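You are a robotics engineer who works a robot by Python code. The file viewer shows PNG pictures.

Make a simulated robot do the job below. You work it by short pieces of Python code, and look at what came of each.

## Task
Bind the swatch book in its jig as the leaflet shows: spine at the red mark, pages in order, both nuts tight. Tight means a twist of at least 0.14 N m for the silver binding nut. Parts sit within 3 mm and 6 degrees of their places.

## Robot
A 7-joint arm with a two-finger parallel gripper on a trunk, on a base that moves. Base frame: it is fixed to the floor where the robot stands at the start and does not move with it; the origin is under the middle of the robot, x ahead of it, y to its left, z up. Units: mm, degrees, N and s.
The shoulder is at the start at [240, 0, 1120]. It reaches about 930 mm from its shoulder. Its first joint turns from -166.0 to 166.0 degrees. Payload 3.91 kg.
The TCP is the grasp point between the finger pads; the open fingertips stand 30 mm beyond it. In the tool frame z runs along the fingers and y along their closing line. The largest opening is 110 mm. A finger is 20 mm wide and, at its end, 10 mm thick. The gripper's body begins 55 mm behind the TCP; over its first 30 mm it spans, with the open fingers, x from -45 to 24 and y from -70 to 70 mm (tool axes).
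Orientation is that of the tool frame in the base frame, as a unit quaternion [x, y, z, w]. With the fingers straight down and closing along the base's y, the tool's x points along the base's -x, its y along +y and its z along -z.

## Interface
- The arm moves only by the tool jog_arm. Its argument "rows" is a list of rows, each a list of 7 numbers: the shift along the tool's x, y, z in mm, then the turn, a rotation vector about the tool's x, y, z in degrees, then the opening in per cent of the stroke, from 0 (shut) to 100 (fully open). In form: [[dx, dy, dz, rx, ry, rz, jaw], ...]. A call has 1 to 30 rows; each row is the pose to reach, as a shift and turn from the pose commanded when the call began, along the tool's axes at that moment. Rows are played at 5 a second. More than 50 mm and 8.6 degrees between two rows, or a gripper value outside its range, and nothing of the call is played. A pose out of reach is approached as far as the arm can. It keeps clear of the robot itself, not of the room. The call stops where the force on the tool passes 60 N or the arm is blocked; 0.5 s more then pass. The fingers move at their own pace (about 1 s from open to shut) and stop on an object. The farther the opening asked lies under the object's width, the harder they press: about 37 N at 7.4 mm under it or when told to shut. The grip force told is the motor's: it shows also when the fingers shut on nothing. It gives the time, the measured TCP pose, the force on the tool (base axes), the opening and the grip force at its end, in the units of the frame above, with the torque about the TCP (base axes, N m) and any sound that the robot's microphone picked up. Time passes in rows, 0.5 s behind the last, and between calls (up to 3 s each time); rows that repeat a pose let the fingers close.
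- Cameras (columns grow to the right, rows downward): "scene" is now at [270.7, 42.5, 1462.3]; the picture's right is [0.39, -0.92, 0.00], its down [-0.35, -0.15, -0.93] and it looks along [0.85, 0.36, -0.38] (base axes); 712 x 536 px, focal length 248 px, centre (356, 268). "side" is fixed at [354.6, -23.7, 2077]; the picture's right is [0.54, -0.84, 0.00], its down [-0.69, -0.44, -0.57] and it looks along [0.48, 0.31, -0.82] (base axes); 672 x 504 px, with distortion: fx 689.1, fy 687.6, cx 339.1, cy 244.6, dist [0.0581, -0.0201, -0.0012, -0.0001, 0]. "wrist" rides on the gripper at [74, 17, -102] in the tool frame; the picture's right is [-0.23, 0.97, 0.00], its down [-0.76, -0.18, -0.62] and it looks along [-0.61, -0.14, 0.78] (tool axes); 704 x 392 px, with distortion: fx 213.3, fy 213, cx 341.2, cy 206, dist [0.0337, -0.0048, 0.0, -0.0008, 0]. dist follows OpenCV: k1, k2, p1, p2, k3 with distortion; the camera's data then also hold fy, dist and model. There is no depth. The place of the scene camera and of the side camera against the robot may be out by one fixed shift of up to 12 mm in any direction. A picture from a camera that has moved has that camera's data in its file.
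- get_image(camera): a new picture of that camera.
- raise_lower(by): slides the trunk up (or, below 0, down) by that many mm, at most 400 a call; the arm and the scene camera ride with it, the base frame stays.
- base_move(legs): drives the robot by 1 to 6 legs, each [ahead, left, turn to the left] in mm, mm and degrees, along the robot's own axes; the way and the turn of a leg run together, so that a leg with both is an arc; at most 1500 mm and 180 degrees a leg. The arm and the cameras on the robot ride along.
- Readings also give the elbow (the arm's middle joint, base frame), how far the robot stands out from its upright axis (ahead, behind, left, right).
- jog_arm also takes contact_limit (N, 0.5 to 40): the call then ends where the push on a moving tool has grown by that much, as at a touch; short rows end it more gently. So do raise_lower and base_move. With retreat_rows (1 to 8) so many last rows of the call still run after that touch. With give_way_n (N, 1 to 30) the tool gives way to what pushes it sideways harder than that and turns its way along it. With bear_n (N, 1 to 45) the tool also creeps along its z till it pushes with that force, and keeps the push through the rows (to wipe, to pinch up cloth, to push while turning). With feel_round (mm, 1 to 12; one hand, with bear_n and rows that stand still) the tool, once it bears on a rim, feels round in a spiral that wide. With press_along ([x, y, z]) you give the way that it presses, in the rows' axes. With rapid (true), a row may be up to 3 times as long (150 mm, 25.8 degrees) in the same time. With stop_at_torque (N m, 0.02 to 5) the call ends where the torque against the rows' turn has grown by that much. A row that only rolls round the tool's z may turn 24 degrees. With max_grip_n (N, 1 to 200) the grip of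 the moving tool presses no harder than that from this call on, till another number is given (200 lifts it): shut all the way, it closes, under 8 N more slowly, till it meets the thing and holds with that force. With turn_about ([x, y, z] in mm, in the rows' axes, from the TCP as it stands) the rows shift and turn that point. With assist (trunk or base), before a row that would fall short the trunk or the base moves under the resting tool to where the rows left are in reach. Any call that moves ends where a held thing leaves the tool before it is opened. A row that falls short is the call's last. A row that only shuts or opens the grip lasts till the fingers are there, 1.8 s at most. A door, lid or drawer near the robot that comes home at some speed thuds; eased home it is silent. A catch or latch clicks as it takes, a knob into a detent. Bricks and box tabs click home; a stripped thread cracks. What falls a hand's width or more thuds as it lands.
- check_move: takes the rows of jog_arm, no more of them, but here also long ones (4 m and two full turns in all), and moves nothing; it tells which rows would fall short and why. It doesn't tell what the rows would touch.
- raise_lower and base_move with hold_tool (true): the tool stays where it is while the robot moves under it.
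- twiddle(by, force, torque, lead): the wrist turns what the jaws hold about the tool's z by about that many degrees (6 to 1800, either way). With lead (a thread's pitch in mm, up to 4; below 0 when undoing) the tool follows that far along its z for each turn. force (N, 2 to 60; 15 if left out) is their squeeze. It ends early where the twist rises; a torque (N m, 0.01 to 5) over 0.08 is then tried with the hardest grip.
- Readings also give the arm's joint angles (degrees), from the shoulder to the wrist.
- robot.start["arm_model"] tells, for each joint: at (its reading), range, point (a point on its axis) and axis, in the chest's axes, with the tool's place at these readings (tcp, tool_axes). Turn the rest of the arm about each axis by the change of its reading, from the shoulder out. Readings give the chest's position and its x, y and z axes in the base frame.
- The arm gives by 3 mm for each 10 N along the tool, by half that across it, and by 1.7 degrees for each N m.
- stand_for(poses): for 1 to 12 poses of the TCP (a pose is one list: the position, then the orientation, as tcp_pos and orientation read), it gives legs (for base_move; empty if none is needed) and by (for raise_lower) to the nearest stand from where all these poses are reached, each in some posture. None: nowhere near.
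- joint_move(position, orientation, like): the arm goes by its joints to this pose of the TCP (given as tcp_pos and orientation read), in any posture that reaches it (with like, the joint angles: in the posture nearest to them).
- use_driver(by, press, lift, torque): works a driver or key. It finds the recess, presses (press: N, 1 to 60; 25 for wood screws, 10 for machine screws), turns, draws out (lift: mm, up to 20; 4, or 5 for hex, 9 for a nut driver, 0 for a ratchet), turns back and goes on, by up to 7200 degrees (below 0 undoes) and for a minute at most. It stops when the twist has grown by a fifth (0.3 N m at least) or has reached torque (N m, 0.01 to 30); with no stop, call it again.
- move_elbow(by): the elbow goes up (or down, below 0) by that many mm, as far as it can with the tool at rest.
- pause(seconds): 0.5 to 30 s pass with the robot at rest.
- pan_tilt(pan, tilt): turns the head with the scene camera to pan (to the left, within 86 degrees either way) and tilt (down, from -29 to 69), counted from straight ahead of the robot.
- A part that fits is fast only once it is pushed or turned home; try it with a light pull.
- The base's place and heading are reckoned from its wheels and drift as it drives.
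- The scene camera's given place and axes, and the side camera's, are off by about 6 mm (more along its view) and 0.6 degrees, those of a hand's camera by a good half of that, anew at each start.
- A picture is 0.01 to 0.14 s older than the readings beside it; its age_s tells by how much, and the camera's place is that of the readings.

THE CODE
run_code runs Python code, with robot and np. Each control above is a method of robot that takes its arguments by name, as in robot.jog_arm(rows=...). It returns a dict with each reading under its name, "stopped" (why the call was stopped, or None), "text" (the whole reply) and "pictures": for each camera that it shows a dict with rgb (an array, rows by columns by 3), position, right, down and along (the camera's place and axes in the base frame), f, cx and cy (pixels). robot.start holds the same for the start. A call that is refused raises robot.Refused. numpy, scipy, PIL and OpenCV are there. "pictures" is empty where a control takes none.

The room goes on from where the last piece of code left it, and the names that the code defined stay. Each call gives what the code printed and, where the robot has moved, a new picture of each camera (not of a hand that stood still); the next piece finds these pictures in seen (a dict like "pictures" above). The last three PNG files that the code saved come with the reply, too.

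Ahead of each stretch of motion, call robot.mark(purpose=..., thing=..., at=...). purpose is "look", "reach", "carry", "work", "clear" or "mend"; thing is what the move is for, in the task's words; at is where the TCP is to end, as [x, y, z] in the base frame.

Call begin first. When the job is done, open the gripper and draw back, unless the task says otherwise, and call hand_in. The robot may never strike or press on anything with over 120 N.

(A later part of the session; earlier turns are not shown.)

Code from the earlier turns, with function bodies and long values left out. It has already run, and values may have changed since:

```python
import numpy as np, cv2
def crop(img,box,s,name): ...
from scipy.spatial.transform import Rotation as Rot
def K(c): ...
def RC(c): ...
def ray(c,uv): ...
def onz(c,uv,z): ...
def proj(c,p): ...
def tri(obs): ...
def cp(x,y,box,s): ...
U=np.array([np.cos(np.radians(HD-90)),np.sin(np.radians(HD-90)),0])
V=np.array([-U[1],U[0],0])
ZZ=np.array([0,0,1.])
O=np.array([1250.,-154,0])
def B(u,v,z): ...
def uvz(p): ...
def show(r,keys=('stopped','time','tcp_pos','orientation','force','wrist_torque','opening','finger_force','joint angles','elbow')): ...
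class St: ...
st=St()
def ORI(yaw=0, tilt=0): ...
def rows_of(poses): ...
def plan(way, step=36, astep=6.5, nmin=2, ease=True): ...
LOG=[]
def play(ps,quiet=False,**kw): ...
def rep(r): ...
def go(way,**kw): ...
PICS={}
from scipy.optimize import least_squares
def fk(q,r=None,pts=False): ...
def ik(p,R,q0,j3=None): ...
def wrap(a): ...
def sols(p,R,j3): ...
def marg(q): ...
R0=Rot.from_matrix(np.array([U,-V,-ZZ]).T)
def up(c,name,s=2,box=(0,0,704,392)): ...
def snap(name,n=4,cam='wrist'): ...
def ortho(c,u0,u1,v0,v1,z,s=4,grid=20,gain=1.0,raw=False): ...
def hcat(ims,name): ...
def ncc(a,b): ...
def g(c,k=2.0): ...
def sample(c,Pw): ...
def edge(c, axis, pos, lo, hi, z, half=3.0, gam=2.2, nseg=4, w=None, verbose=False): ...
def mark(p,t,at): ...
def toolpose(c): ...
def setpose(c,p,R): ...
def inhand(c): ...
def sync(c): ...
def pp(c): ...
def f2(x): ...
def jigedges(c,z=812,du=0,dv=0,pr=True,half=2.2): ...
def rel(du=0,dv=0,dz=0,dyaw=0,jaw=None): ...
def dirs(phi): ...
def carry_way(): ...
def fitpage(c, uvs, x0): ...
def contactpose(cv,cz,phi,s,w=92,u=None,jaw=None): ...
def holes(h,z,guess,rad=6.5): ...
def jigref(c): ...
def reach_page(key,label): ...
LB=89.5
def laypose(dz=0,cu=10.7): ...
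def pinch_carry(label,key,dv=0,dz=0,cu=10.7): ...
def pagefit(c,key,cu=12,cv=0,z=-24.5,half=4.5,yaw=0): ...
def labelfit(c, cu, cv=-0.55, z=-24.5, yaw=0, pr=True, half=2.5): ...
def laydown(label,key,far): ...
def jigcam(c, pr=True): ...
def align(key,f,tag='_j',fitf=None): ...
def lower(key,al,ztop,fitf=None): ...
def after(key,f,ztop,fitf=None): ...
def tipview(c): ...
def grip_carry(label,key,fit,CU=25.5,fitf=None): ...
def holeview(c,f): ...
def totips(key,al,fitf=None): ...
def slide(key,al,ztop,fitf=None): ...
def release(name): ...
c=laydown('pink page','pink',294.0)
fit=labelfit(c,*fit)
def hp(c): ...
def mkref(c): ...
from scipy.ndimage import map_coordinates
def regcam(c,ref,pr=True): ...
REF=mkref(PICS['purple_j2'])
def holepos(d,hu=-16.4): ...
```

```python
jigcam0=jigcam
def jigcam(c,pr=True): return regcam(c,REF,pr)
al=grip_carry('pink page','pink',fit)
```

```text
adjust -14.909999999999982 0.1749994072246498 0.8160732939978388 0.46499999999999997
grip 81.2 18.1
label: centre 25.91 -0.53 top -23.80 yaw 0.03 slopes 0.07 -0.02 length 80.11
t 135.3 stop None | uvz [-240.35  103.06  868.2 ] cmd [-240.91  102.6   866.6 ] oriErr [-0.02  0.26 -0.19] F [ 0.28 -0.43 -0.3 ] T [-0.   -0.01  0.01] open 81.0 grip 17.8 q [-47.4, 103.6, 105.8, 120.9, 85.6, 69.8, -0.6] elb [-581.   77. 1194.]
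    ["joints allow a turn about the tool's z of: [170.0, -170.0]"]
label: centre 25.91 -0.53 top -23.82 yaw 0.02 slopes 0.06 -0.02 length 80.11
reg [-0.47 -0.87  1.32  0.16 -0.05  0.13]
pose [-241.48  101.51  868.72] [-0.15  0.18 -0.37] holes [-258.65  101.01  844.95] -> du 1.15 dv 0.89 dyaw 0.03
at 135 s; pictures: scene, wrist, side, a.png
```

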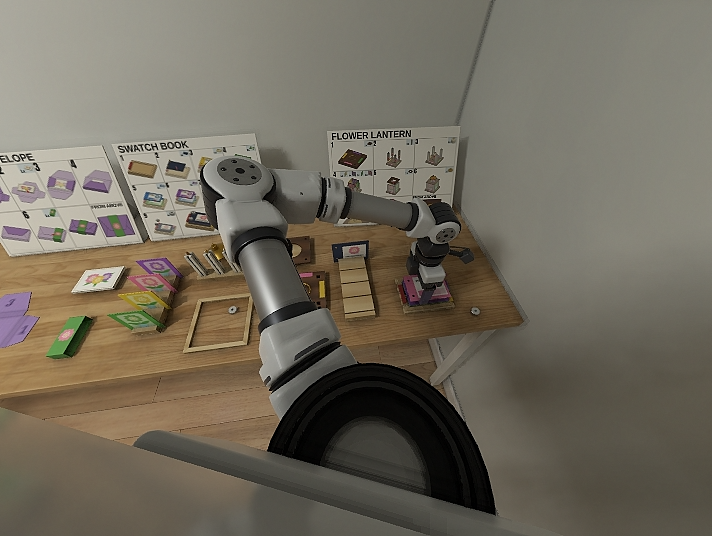

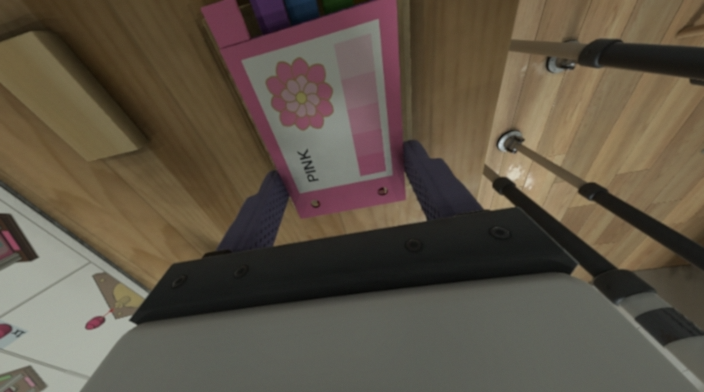

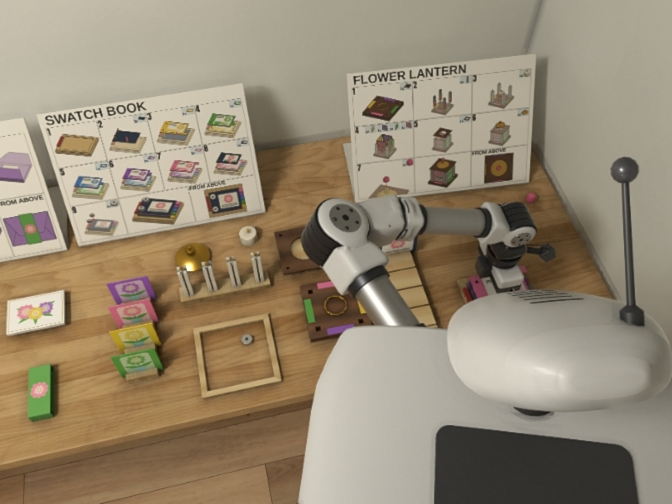

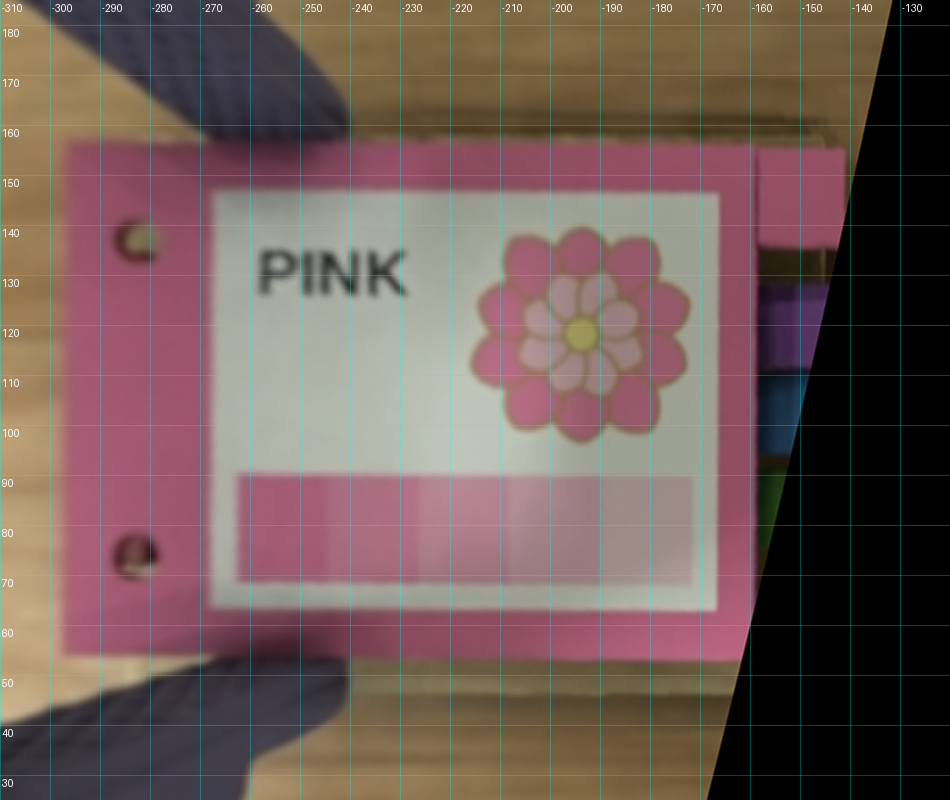

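```python
al=(al[0]*.8,al[1]*.7,*al[2:])
al=totips('pink',al)
if np.hypot(al[0],al[1])<1.3: slide('pink',al,827.3)
```

```text
t 136.3 stop None | uvz [-239.08  102.76  862.3 ] cmd [-239.99  103.23  862.05] oriErr [-0.02  0.26 -0.22] F [-0.57 -0.27  1.1 ] T [0.03 0.04 0.02] open 81.0 grip 17.4 q [-46.9, 103.2, 106.4, 120.5, 86.2, 69.6, -0.9] elb [-578.   78. 1190.]
    ["joints allow a turn about the tool's z of: [170.0, -170.0]"]
label: centre 25.91 -0.52 top -23.82 yaw 0.01 slopes 0.06 -0.03 length 80.11
reg [-0.33  0.05  1.05 -0.01 -0.02 -0.01]
pose [-239.79  102.09  863.93] [-0.18  0.15 -0.46] holes [-256.94  101.62  840.16] -> du -0.56 dv 0.28 dyaw 0.35
t 138.8 stop stopped in row 8: the force on the tool changed by as much as was asked; the commanded pose now lies on the row's line, as far along as the tool got | uvz [-239.72  102.56  854.8 ] cmd [-239.72  102.56  854.8 ] oriErr [0. 0. 0.] F [0.08 0.49 0.9 ] T [ 0.01  0.02 -0.01] open 81.0 grip 18.0 q [-46.8, 102.6, 107.5, 120.5, 87.6, 68.8, -1.4] elb [-577.   76. 1188.]
    ["joints allow a turn about the tool's z of: [170.0, -170.0]", "stopped in row 8: the force on the tool changed by as much as was asked; the commanded pose now lies on the row's line, as far along as the tool got"]
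label: centre 25.90 -0.52 top -23.84 yaw 0.03 slopes 0.08 -0.03 length 80.12
reg [-0.03 -1.15  1.03 -0.03  0.03  0.14]
pose [-240.49  102.11  855.41] [ 0.05  0.14 -0.34] page top 831.5679298516064 aim 827.3 hole -257.5925734645883 101.59018566521222
at 139 s; pictures: scene, wrist, side, b.png, a.png
```

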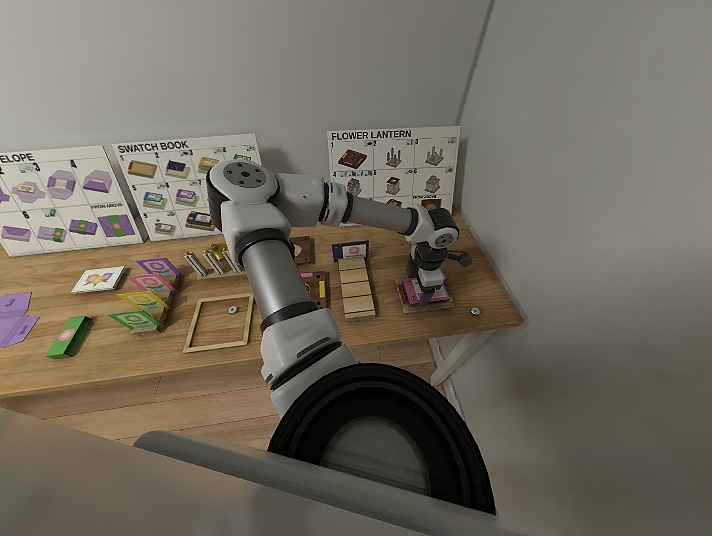

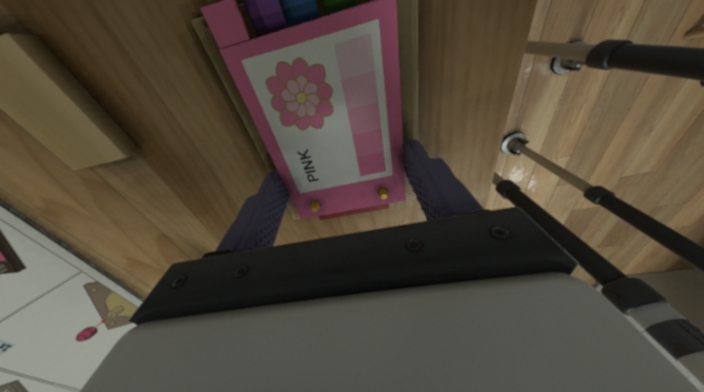

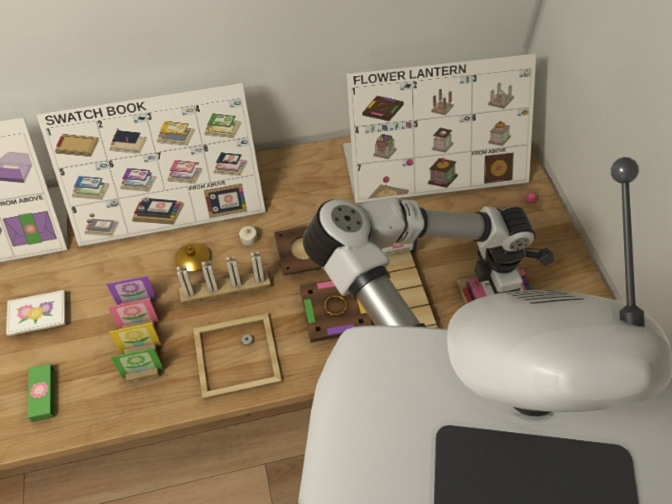

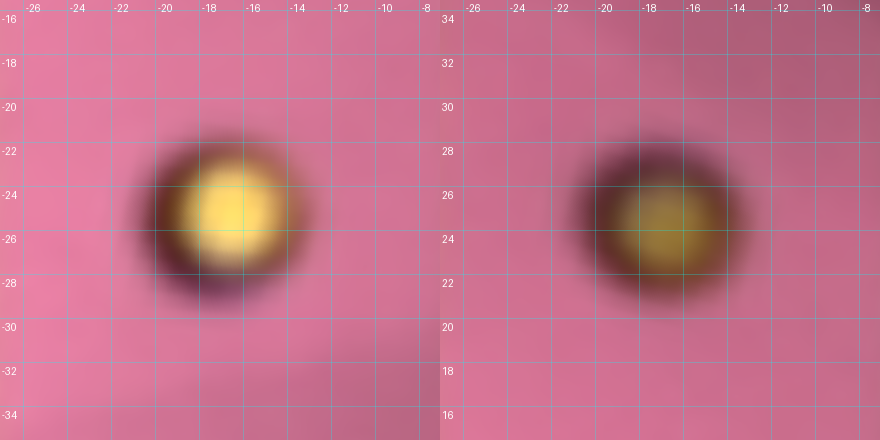

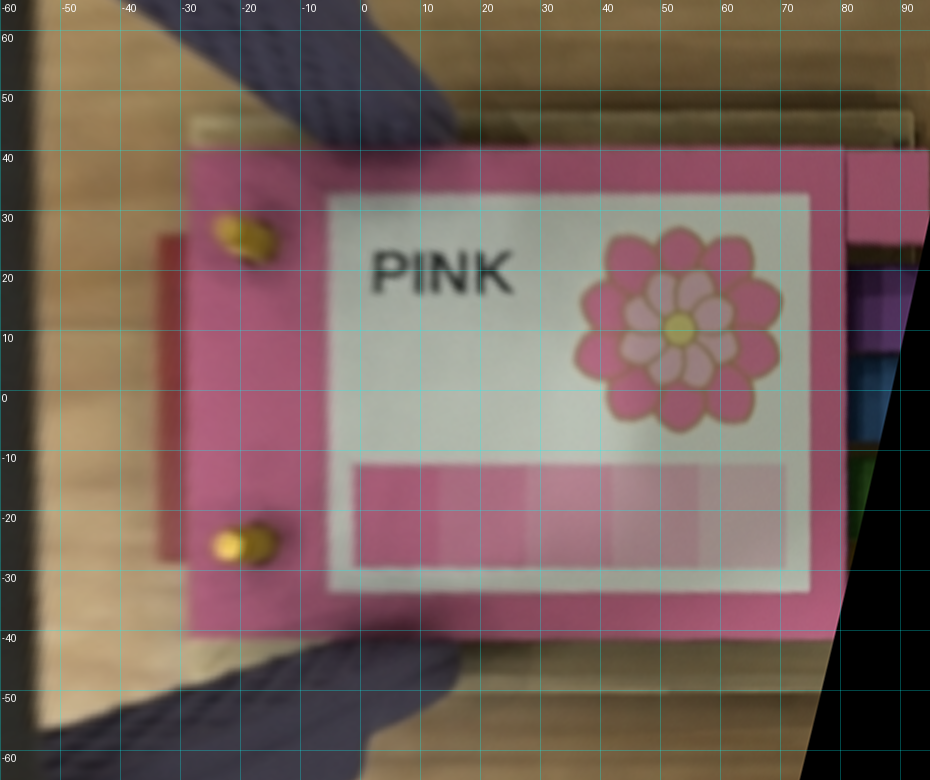

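```python
c=release('pink page'); sync(c); d=tipview(c); f=labelfit(c,26,-.5,-29); print('top',pp(d)[0][2]+f[2])
c=reach_page('front','front cover')
```

```text
(array([-240.47,  103.25,  854.28]), array([ 0.08,  0.12, -0.48])) (-145.08, 47.58, -0.36)
reg [-0.08 -1.13  1.11 -0.03  0.03  0.14]
label: centre 25.95 -0.48 top -27.96 yaw 0.04 slopes 0.08 0.01 length 80.15
top 827.4379545351485
t 143.4 stop None | uvz [-414.85  255.4   893.9 ] cmd [-413.6  256.2  895. ] oriErr [-0.08  0.4   0.1 ] F [-0.14  0.    0.4 ] T [-0.02 -0.03  0.02] open 19.9 grip 0.0 q [-64.8, 101.9, 103.4, 100.7, 80.3, 75.3, 36.6] elb [-673.   22. 1184.]
    ["joints allow a turn about the tool's z of: [130.0, -220.0]"]
(array([-412.85,  255.78,  893.65]), array([-0.3 ,  0.26, -0.03]))
at 143 s; pictures: scene, wrist, side, a.png, c.png, b.png
```

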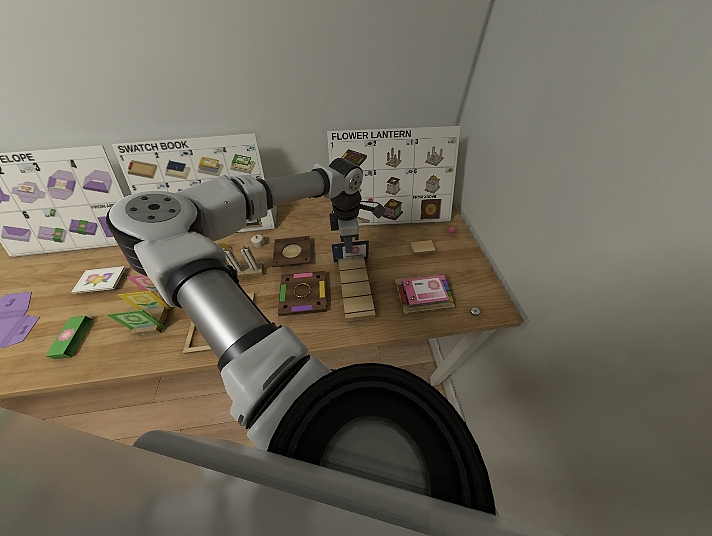

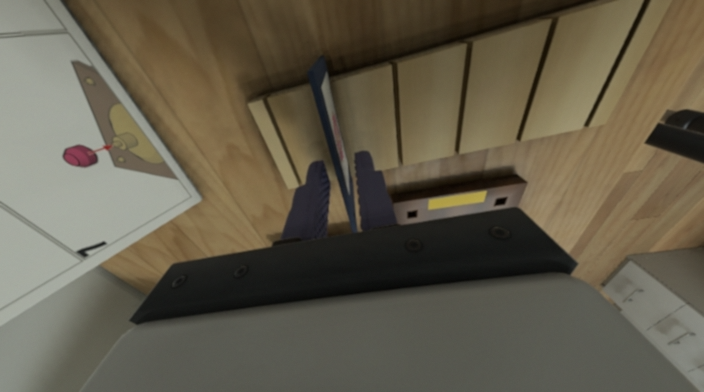

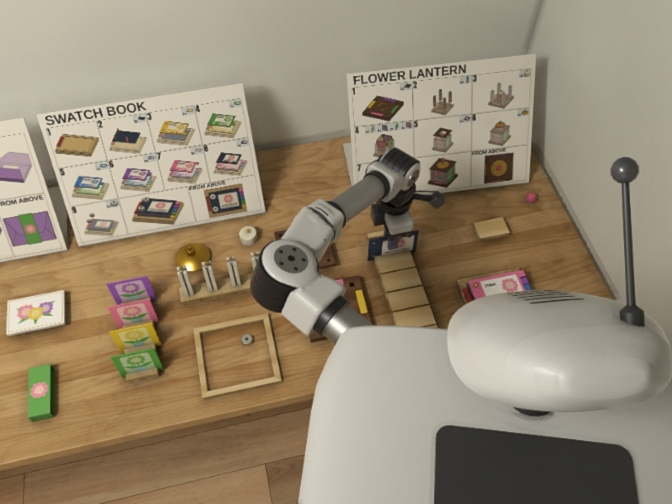

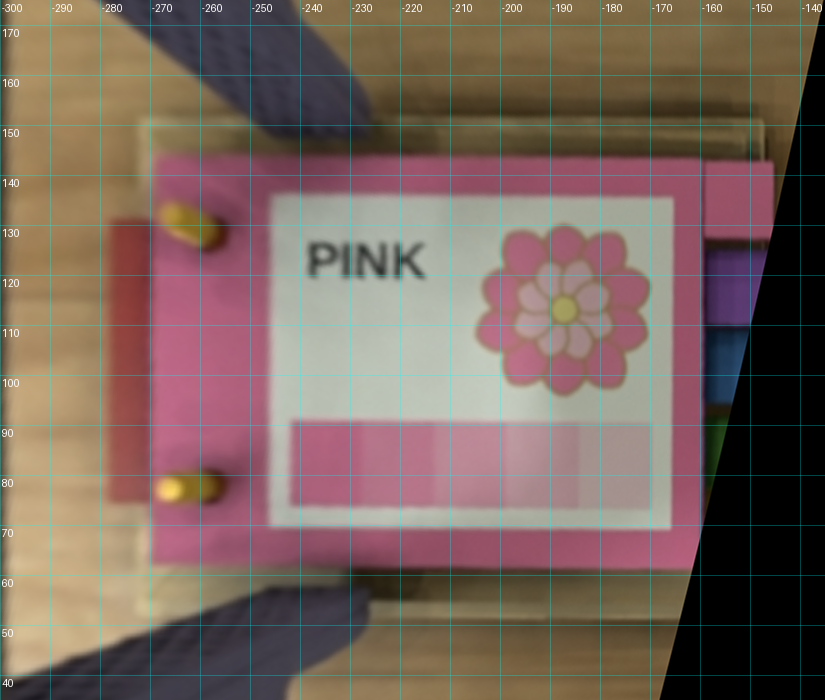

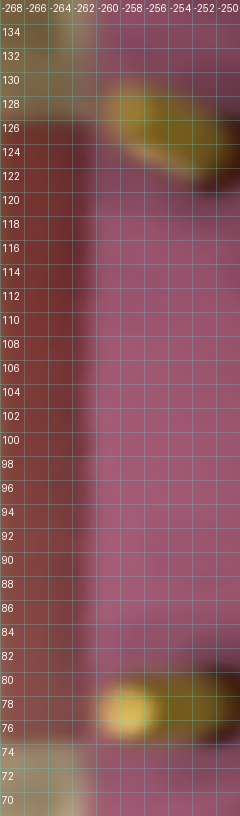

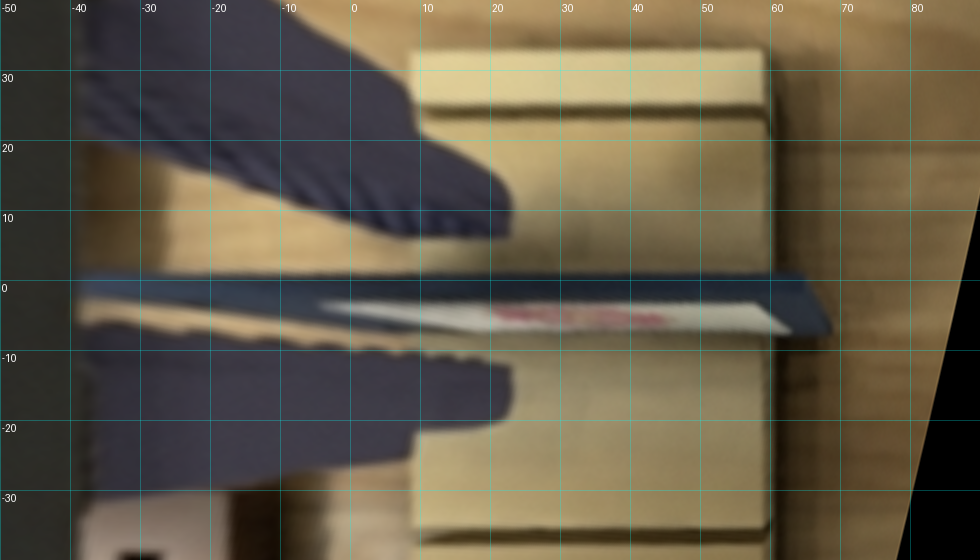

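```python
POST=np.array([-257.4,101.85])
c,far=pinch_carry('front cover','front',dv=0,dz=0,cu=9.8)
```

```text
pinch 2.1 23.0 [0.26, 0.18, 0.14]
t 148.4 stop None | uvz [-171.08  299.8   894.4 ] cmd [-173.3   302.38  894.31] oriErr [-0.22  0.09 -0.02] F [ 0.78 -0.08 -0.4 ] T [ 0.01  0.02 -0.02] open 2.1 grip 23.1 q [-12.2, 89.1, 102.0, 30.2, 61.1, 106.9, 50.4] elb [-366.   96. 1108.]
    ["joints allow a turn about the tool's z of: [120.0, -230.0]"]
(array([-172.22,  297.71,  893.53]), array([-30.2 ,  -0.18,   0.03]))
block far (294.49, 1.27) right (-127.85, 0.0)
at 148 s; pictures: scene, wrist, side, b.png
```

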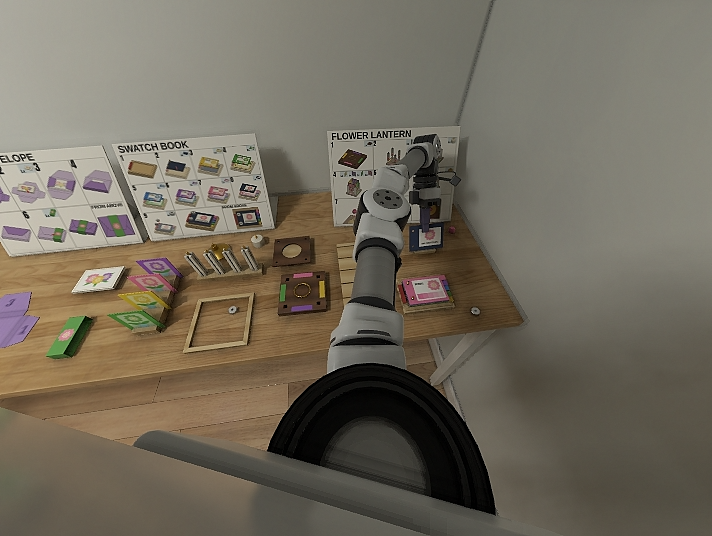

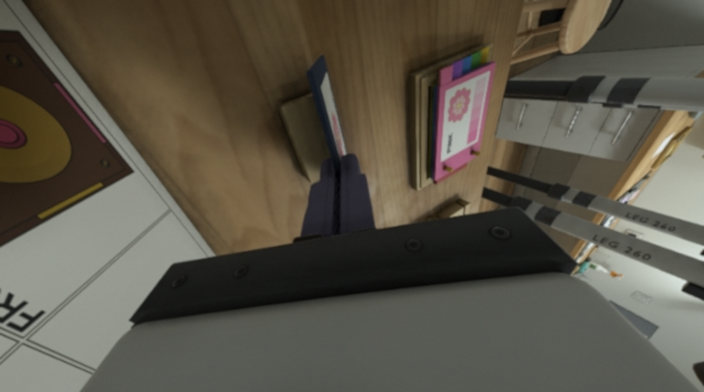

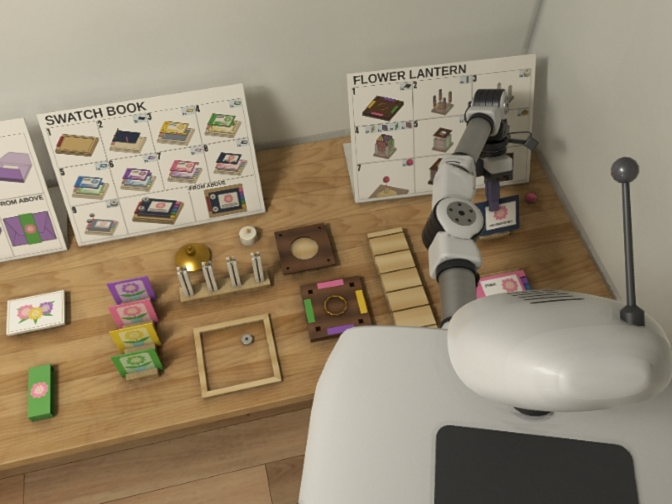

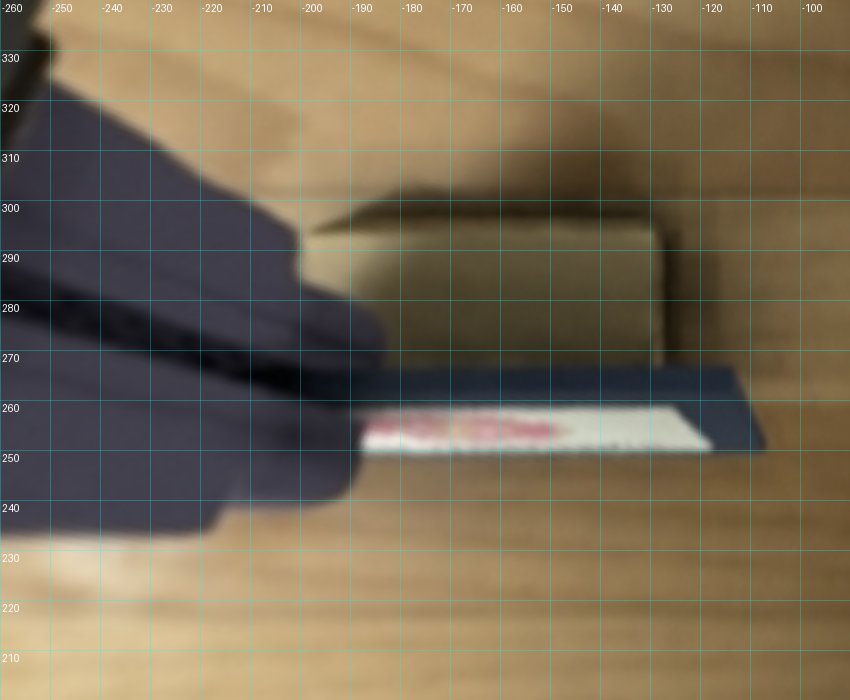

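```python
def laydown(label,key,far):
    c0=PICS[key+'_l0']; sync(c0); u,v,z=uvz(st.p)
    dv=float(np.clip((far-45.5+8.5)-(v-LB*.5+.87),-3.5,3.5))
    ps=[rel(0,dv*.7,0),rel(0,dv,-.5)]+[rel(0,dv,-d) for d in (1.4,2.6,3.8,5,6.2,7.4)]
    mark('carry',label+', laid flat on the block',B(u,279,840.3))
    r=play(ps,contact_limit=3.5,quiet=True); c=snap(key+'_l1',1); st.p=(st.p+toolpose(c)[0])/2
    u,v,z=uvz(st.p); print('set down',str(r['stopped'])[:18],uvz(r['tcp_pos']),pp(c)[0])
    assert r['stopped'] and v>299.5
    L=float(np.clip((z-813.35)/np.cos(np.radians(30)),88.5,91.5)); off=(v-L*.5+.87)-256.6; s0=3.2+(91.1-L); fo=far-294.5
    print('L',L,'off',off,'s',s0)
    path=[(328.8+off,844,30,s0),(330+off,839,30,s0),(330.8+off,831.5,30,s0),(329.5+off,823.8,30,s0),(325+off*.8,817.3,28,s0+.3),(320+off*.5+fo*.5,813.2,22,s0+.6),(318.5+fo,812.7,15,s0+.3),(319.5+fo,812.9,8,3.4),(322.5+fo,812.9,2.5,2.8),(324+fo,812.9,0,2.2)]
    ps=[rel(jaw=30),rel(jaw=84)]+[contactpose(*x,u=u,jaw=84) for x in path]
    play(ps); c=snap(key+'_l2',4);print(pp(c)); ortho(c,-260,-80,200,350,816,s=5,grid=10,gain=1.5).save('a.png'); return c
c=laydown('front cover','front',294.2)
fit=pagefit(c,'front',10,0,-24)
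```

```text
set down stopped in row 7:  [-173.89  304.87  890.8 ] [-173.53  304.05  892.54]
L 90.43710945095174 off 3.51533582523939 s 3.862890549048257
t 154.4 stop None | uvz [-172.22  278.54  838.2 ] cmd [-173.71  278.2   840.  ] oriErr [ 0.19  0.17 -0.05] F [-0.49  0.08 -0.2 ] T [ 0.04 -0.    0.  ] open 92.1 grip 0.1 q [-29.7, 95.2, 108.4, 77.7, 80.7, 73.5, 23.8] elb [-474.  106. 1140.]
    ["joints allow a turn about the tool's z of: [140.0, -200.0]"]
(array([-172.98,  277.32,  838.57]), array([-0.02,  0.13, -0.13]))
page in hand: centre 12.97 1.24 top -28.54 yaw 0.12 slopes -0.2 0.45 -1.69
at 154 s; pictures: scene, wrist, side, a.png
```

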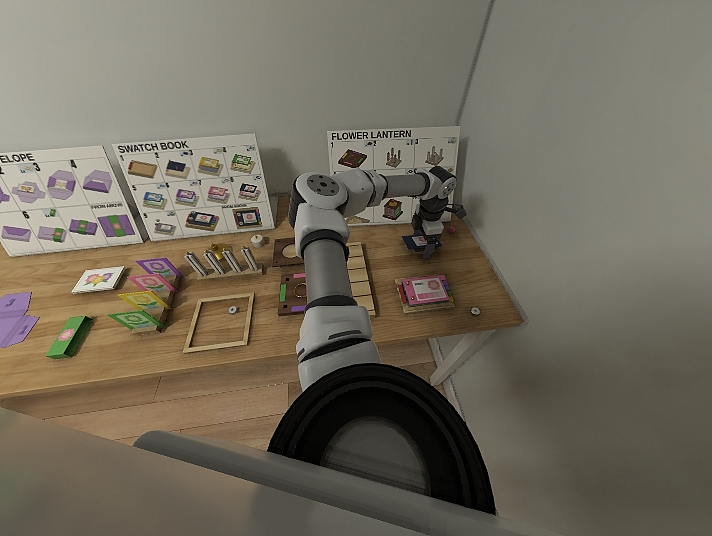

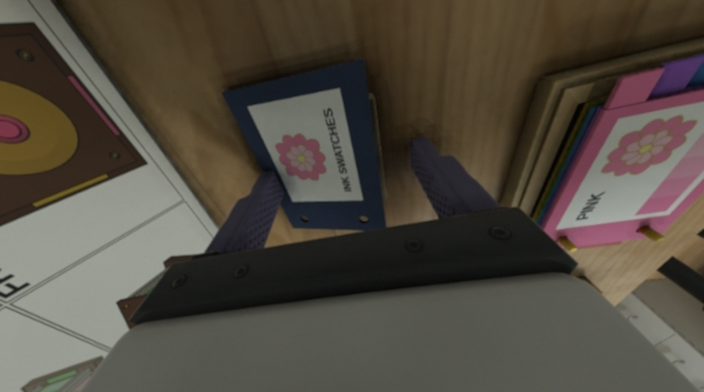

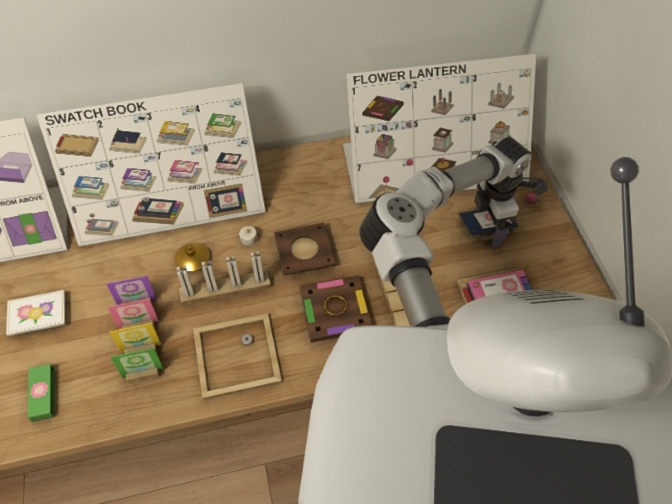

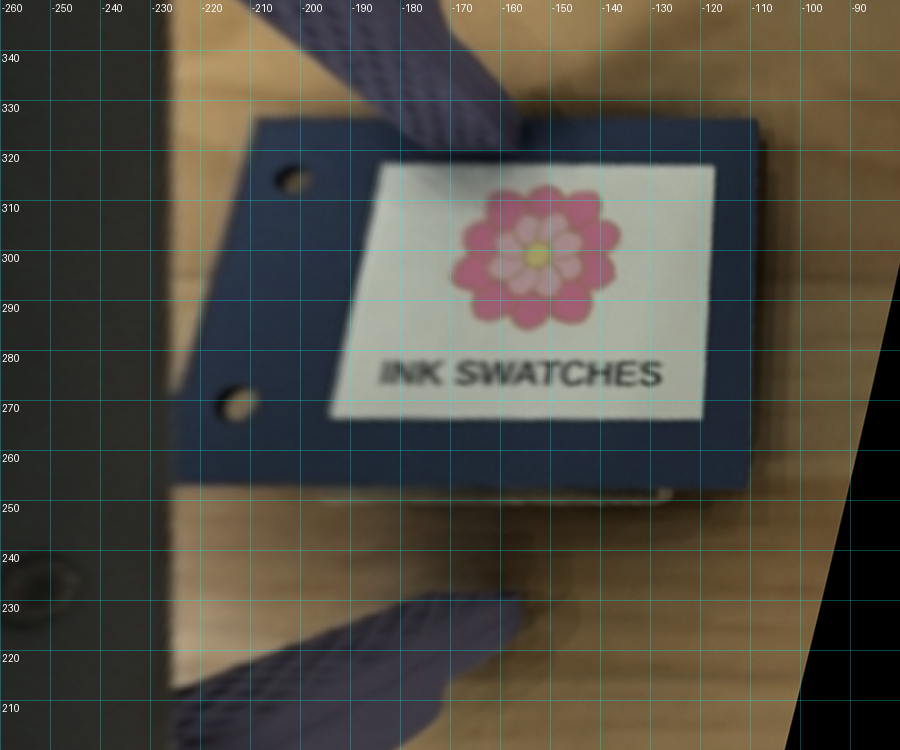

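```python
c=PICS['front_l2']
obs=[((-55,41),(-209.5,326.3)),((55,41),(-108.3,326.3)),((55,-41),(-110.6,252.7)),((-43,25),(-201.7,314)),((-43,-25),(-212.8,269.5))]
uvs=np.array([proj(c,B(*o[1],816)) for o in obs]); Lc=np.array([[*o[0],0] for o in obs],float)
def ptsf(x,L=Lc): return Rot.from_rotvec(np.radians(x[3:])).apply(L)+x[:3]
s=least_squares(lambda x:(proj(c,[B(*p) for p in ptsf(x)])-uvs).ravel(),[-165,295,815,-17,0,0]); X=s.x; print(X,s.fun)
print(ptsf(X,np.array([[-55,-41,0],[55,-41,0],[55,41,0],[-55,41,0],[0,-41,-3],[0,41,-3.]])))
# label corners in the cover's own frame
Rm=Rot.from_rotvec(np.radians(X[3:])); nrm=Rm.apply([0,0,1])
for q in [(-183.8,317.3),(-117.2,317),(-119.6,266.3),(-194.3,266.4)]:
    o=uvz(c['position']);d=np.array([*q,816])-o;t=((X[:3]-o)@nrm)/(d@nrm);print(Rm.inv().apply(o+t*d-X[:3]))
print(LOG[-1]['text'])
sd=snap('sd3',6,'side'); crop(sd['rgb'],(440,170,560,290),8,'a.png')
```

```text
[-164.45  292.95  815.49  -15.41   -0.07   -0.13] [-0.38 -0.25  0.08  0.4   0.07 -0.19 -0.15 -0.24  0.22  0.23]
[[-219.54  253.54  826.31]
 [-109.54  253.32  826.47]
 [-109.35  332.37  804.67]
 [-219.35  332.59  804.51]
 [-164.54  252.63  823.49]
 [-164.35  331.68  801.7 ]]
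[-25.08  29.13   0.  ]
[45.98 28.87 -0.  ]
[ 46.08 -27.89  -0.  ]
[-24.51 -27.93   0.  ]
time: 154.4
tcp_pos: [1319.6, 166.0, 838.2]
orientation: [0.927, -0.375, -0.002, -0.001]
force: [-0.3, 0.4, -0.2]
wrist_torque: [0.03, -0.03, 0.0]
opening: 92.1
finger_force: 0.1
joint angles: [-29.7, 95.2, 108.4, 77.7, 80.7, 73.5, 23.8]
elbow: [982.2, 251.7, 1140.3]
joints allow a turn about the tool's z of: [140.0, -200.0]
trunk travel left (down, up): [-636.0, 47.0]
robot x, y, heading: [533.3, -129.5, 25.6]
stands out: [896.0, 340.0, 340.0, 340.0]
chest position: [660.7, -67.6, 1120.8]
chest axes: [[0.9013, 0.4332, 0.0], [-0.4332, 0.9013, 0.0001], [0.0, -0.0001, 1.0]]
head pan, tilt: [11.9, 51.9]
at 154 s; pictures: a.png
```

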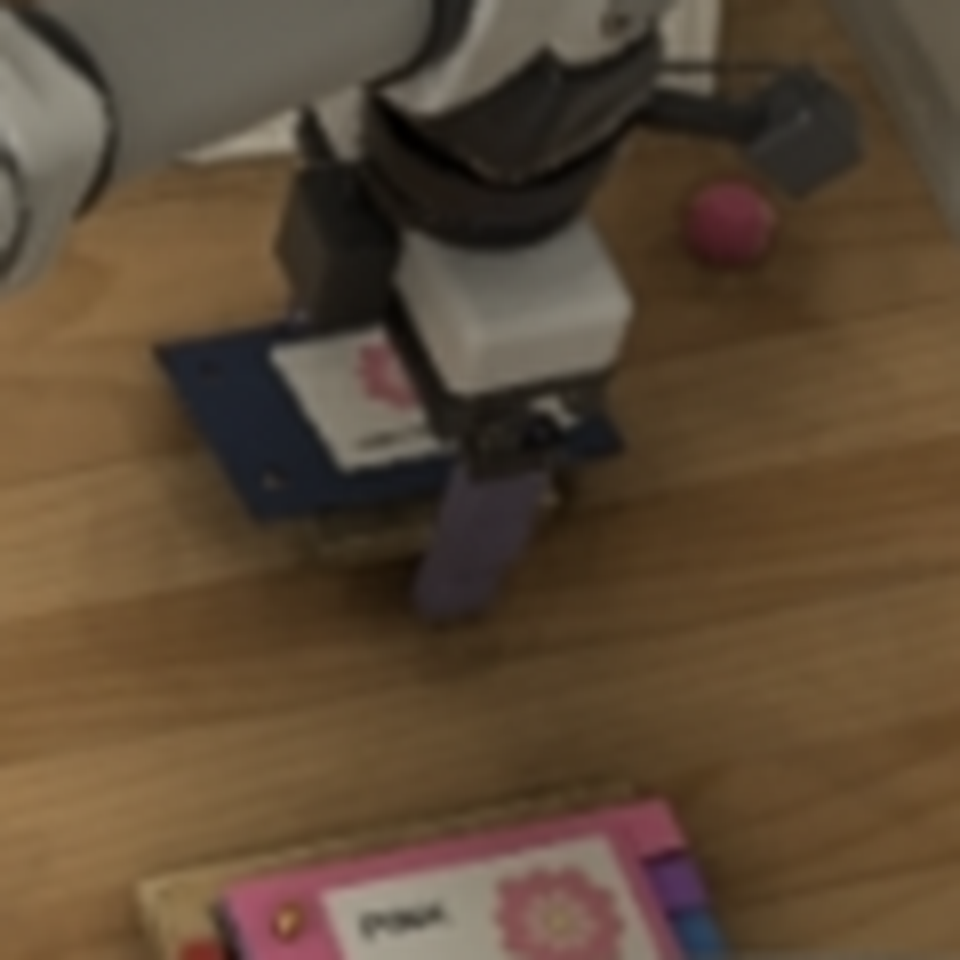

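```python
sync(PICS['front_l2'])
mark('mend','front cover, tipped on the block',st.p+12*ZZ+9*V-15*U)
r=play([rel(0,0,3),rel(0,0,7),rel(-2,1,11),rel(-8,5,12.5,jaw=95),rel(-12,9,12.5,jaw=95)])
c=snap('front_m1',4);print(pp(c)); ortho(c,-260,-80,200,350,816,s=5,grid=10,gain=1.5).save('a.png')
```

```text
t 155.8 stop None | uvz [-184.52  287.24  852.3 ] cmd [-184.98  286.32  851.07] oriErr [0.05 0.21 0.08] F [-0.64 -0.06  0.  ] T [ 0.01 -0.03  0.  ] open 104.1 grip 0.0 q [-31.0, 96.1, 107.7, 77.3, 79.9, 74.5, 25.8] elb [-485.  103. 1150.]
    ["joints allow a turn about the tool's z of: [140.0, -200.0]"]
(array([-184.29,  286.85,  850.72]), array([-0.07,  0.19, -0.14]))
at 156 s; pictures: scene, wrist, side, a.png
```

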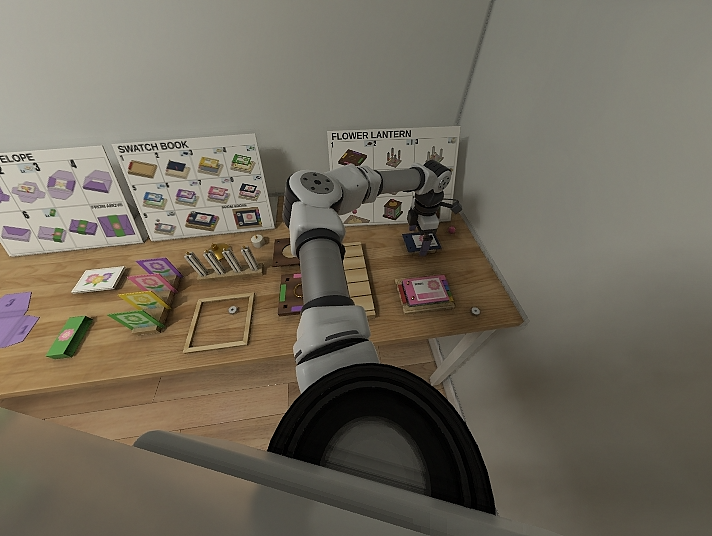

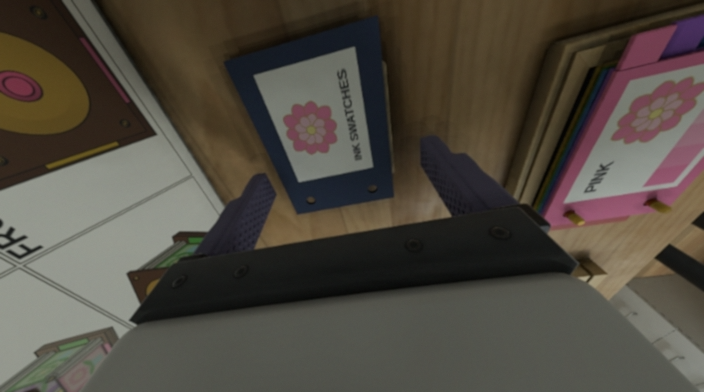

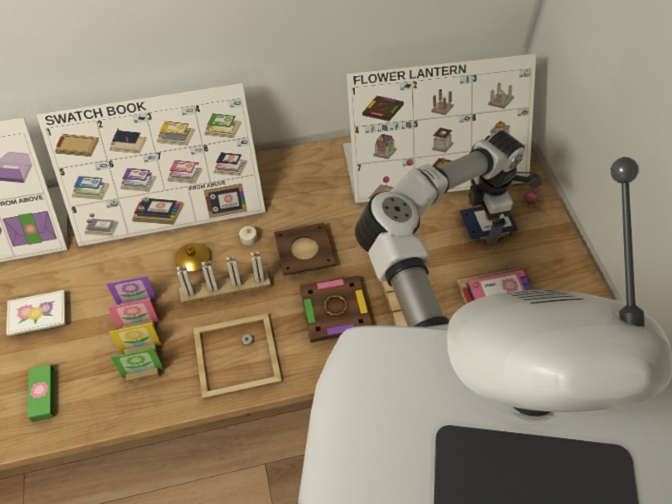

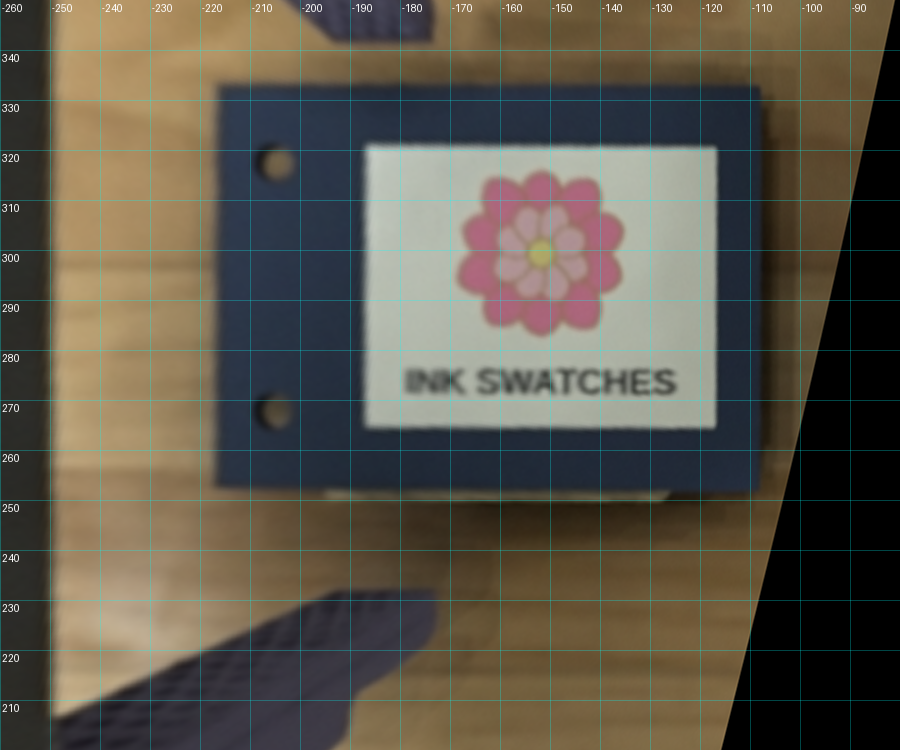

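```python
m1=PICS['front_m1']; h=inhand(m1); z=-36.2
E={k:edge(h,*a,z,half=2.5,w=w) for k,a,w in [('far',('v',47,25,72),[1,1,0]),('left',('u',-33,-25,40),[-1,-1,0]),('right',('u',76.5,-25,40),[1,0,-1]),('near',('v',-35,-30,-16),[-1,-1,0]),('lfar',('v',34.4,0,64),[-1,-1,-1]),('lnear',('v',-22.5,0,64),[1,1,1]),('lleft',('u',-3,-18,30),[1,1,1]),('lright',('u',67.6,-18,30),[-1,-1,-1])]}
print({k:f2(v) for k,v in E.items()})
ortho(h,-45,90,-45,55,z,s=8,grid=10,gain=2).save('b.png')
```

```text
{'far': (47.34, -0.18), 'left': (-33.87, -0.01), 'right': (76.39, -0.09), 'near': (-35.24, -1.17), 'lfar': (34.39, -0.01), 'lnear': (-22.1, -0.09), 'lleft': (-3.03, -0.11), 'lright': (67.44, -0.05)}
at 156 s; pictures: b.png
```

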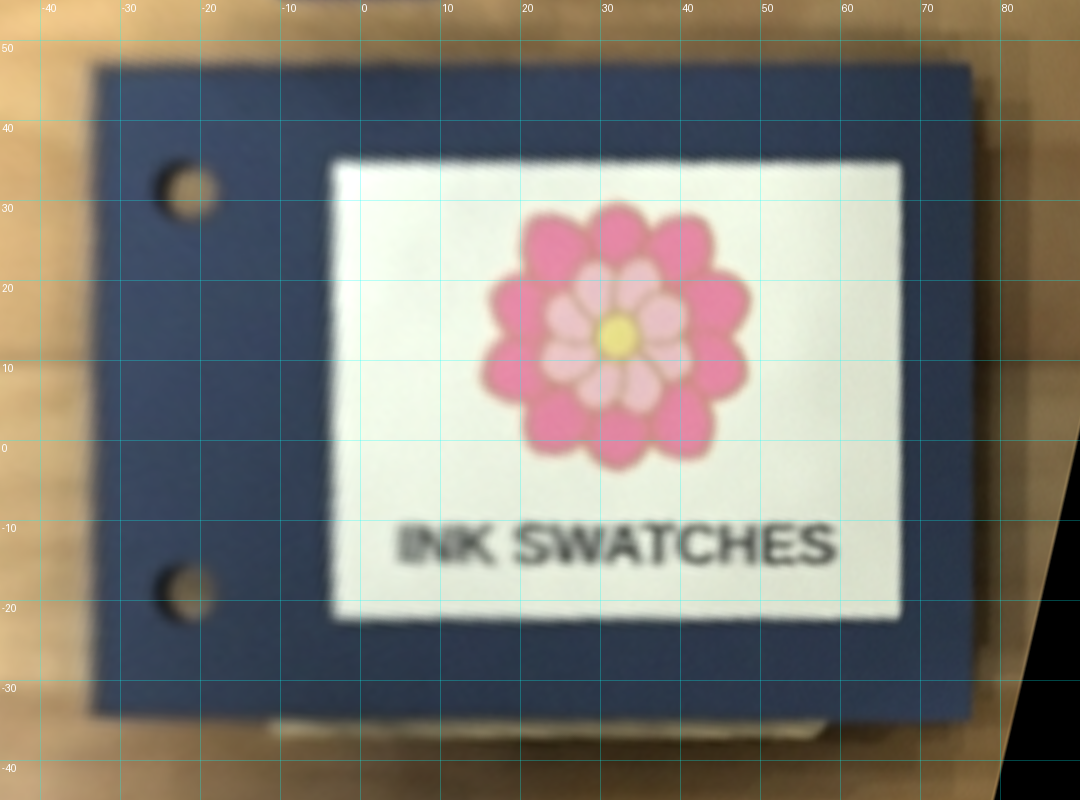

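```python
def coverfit(c,cu,cv=-.55,z=-24.5,yaw=0,pr=True,half=2.5):
    h=inhand(c)
    for it in range(3):
        a=np.tan(np.radians(yaw))
        far=edge(h,'v',cv+28.25+a*10,cu-20,cu+42,z,half=half,w=[-1,-1,-1]); near=edge(h,'v',cv-28.25+a*10,cu-20,cu+42,z,half=half,w=[1,1,1])
        left=edge(h,'u',cu-24.3,cv-24,cv+24,z,half=half,w=[1,1,1],nseg=2); right=edge(h,'u',cu+46.15,cv-24,cv+24,z,half=half,w=[-1,-1,-1],nseg=2)
        k=(far[0]-near[0])/56.5; yaw=(far[1]+near[1])/2
        cu=74+(right[0]-74)/k-46.15; cv=-16.7+((far[0]+near[0])/2+16.7)/k-np.tan(np.radians(yaw))*10; z=102-(102-z)/k; half=1.8
    if pr: print('cover: centre %.2f %.2f top %.2f yaw %.2f'%(cu,cv,z,yaw),'slopes',far[1],near[1],'length',round(right[0]-left[0],2))
    return float(cu),float(cv),float(z),float(yaw)
coverfit(m1,21.3,6.1,-36.2)
sync(m1); p0=rel(-3,0.3,-11.6)
mark('reach','front cover, by its edges',p0[0])
r=play([rel(-1.5,.3,-4),rel(-3,.3,-9),p0,p0,(p0[0],p0[1],60)],max_grip_n=18)
c=snap('front_g',4); f=coverfit(c,24.5,-.55,-24.6,0,half=4); ortho(inhand(c),-60,95,-65,65,f[2],s=6,grid=10,gain=1.6).save('a.png')
```

```text
cover: centre 21.29 6.16 top -36.22 yaw -0.04 slopes -0.0 -0.09 length 70.48
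t 158.2 stop None | uvz [-188.66  289.08  842.4 ] cmd [-187.29  287.15  839.12] oriErr [0.01 0.03 0.09] F [ 0.14 -0.29  0.7 ] T [-0.02 -0.02 -0.02] open 81.3 grip 17.2 q [-31.0, 95.3, 108.2, 76.8, 80.4, 73.9, 26.2] elb [-483.  103. 1143.]
    ['mean force: [-0.01, 0.05, -0.03]', "joints allow a turn about the tool's z of: [140.0, -200.0]"]
cover: centre 24.54 0.00 top -26.74 yaw 1.08 slopes 1.1 1.05 length 70.55
at 158 s; pictures: scene, wrist, side, a.png
```

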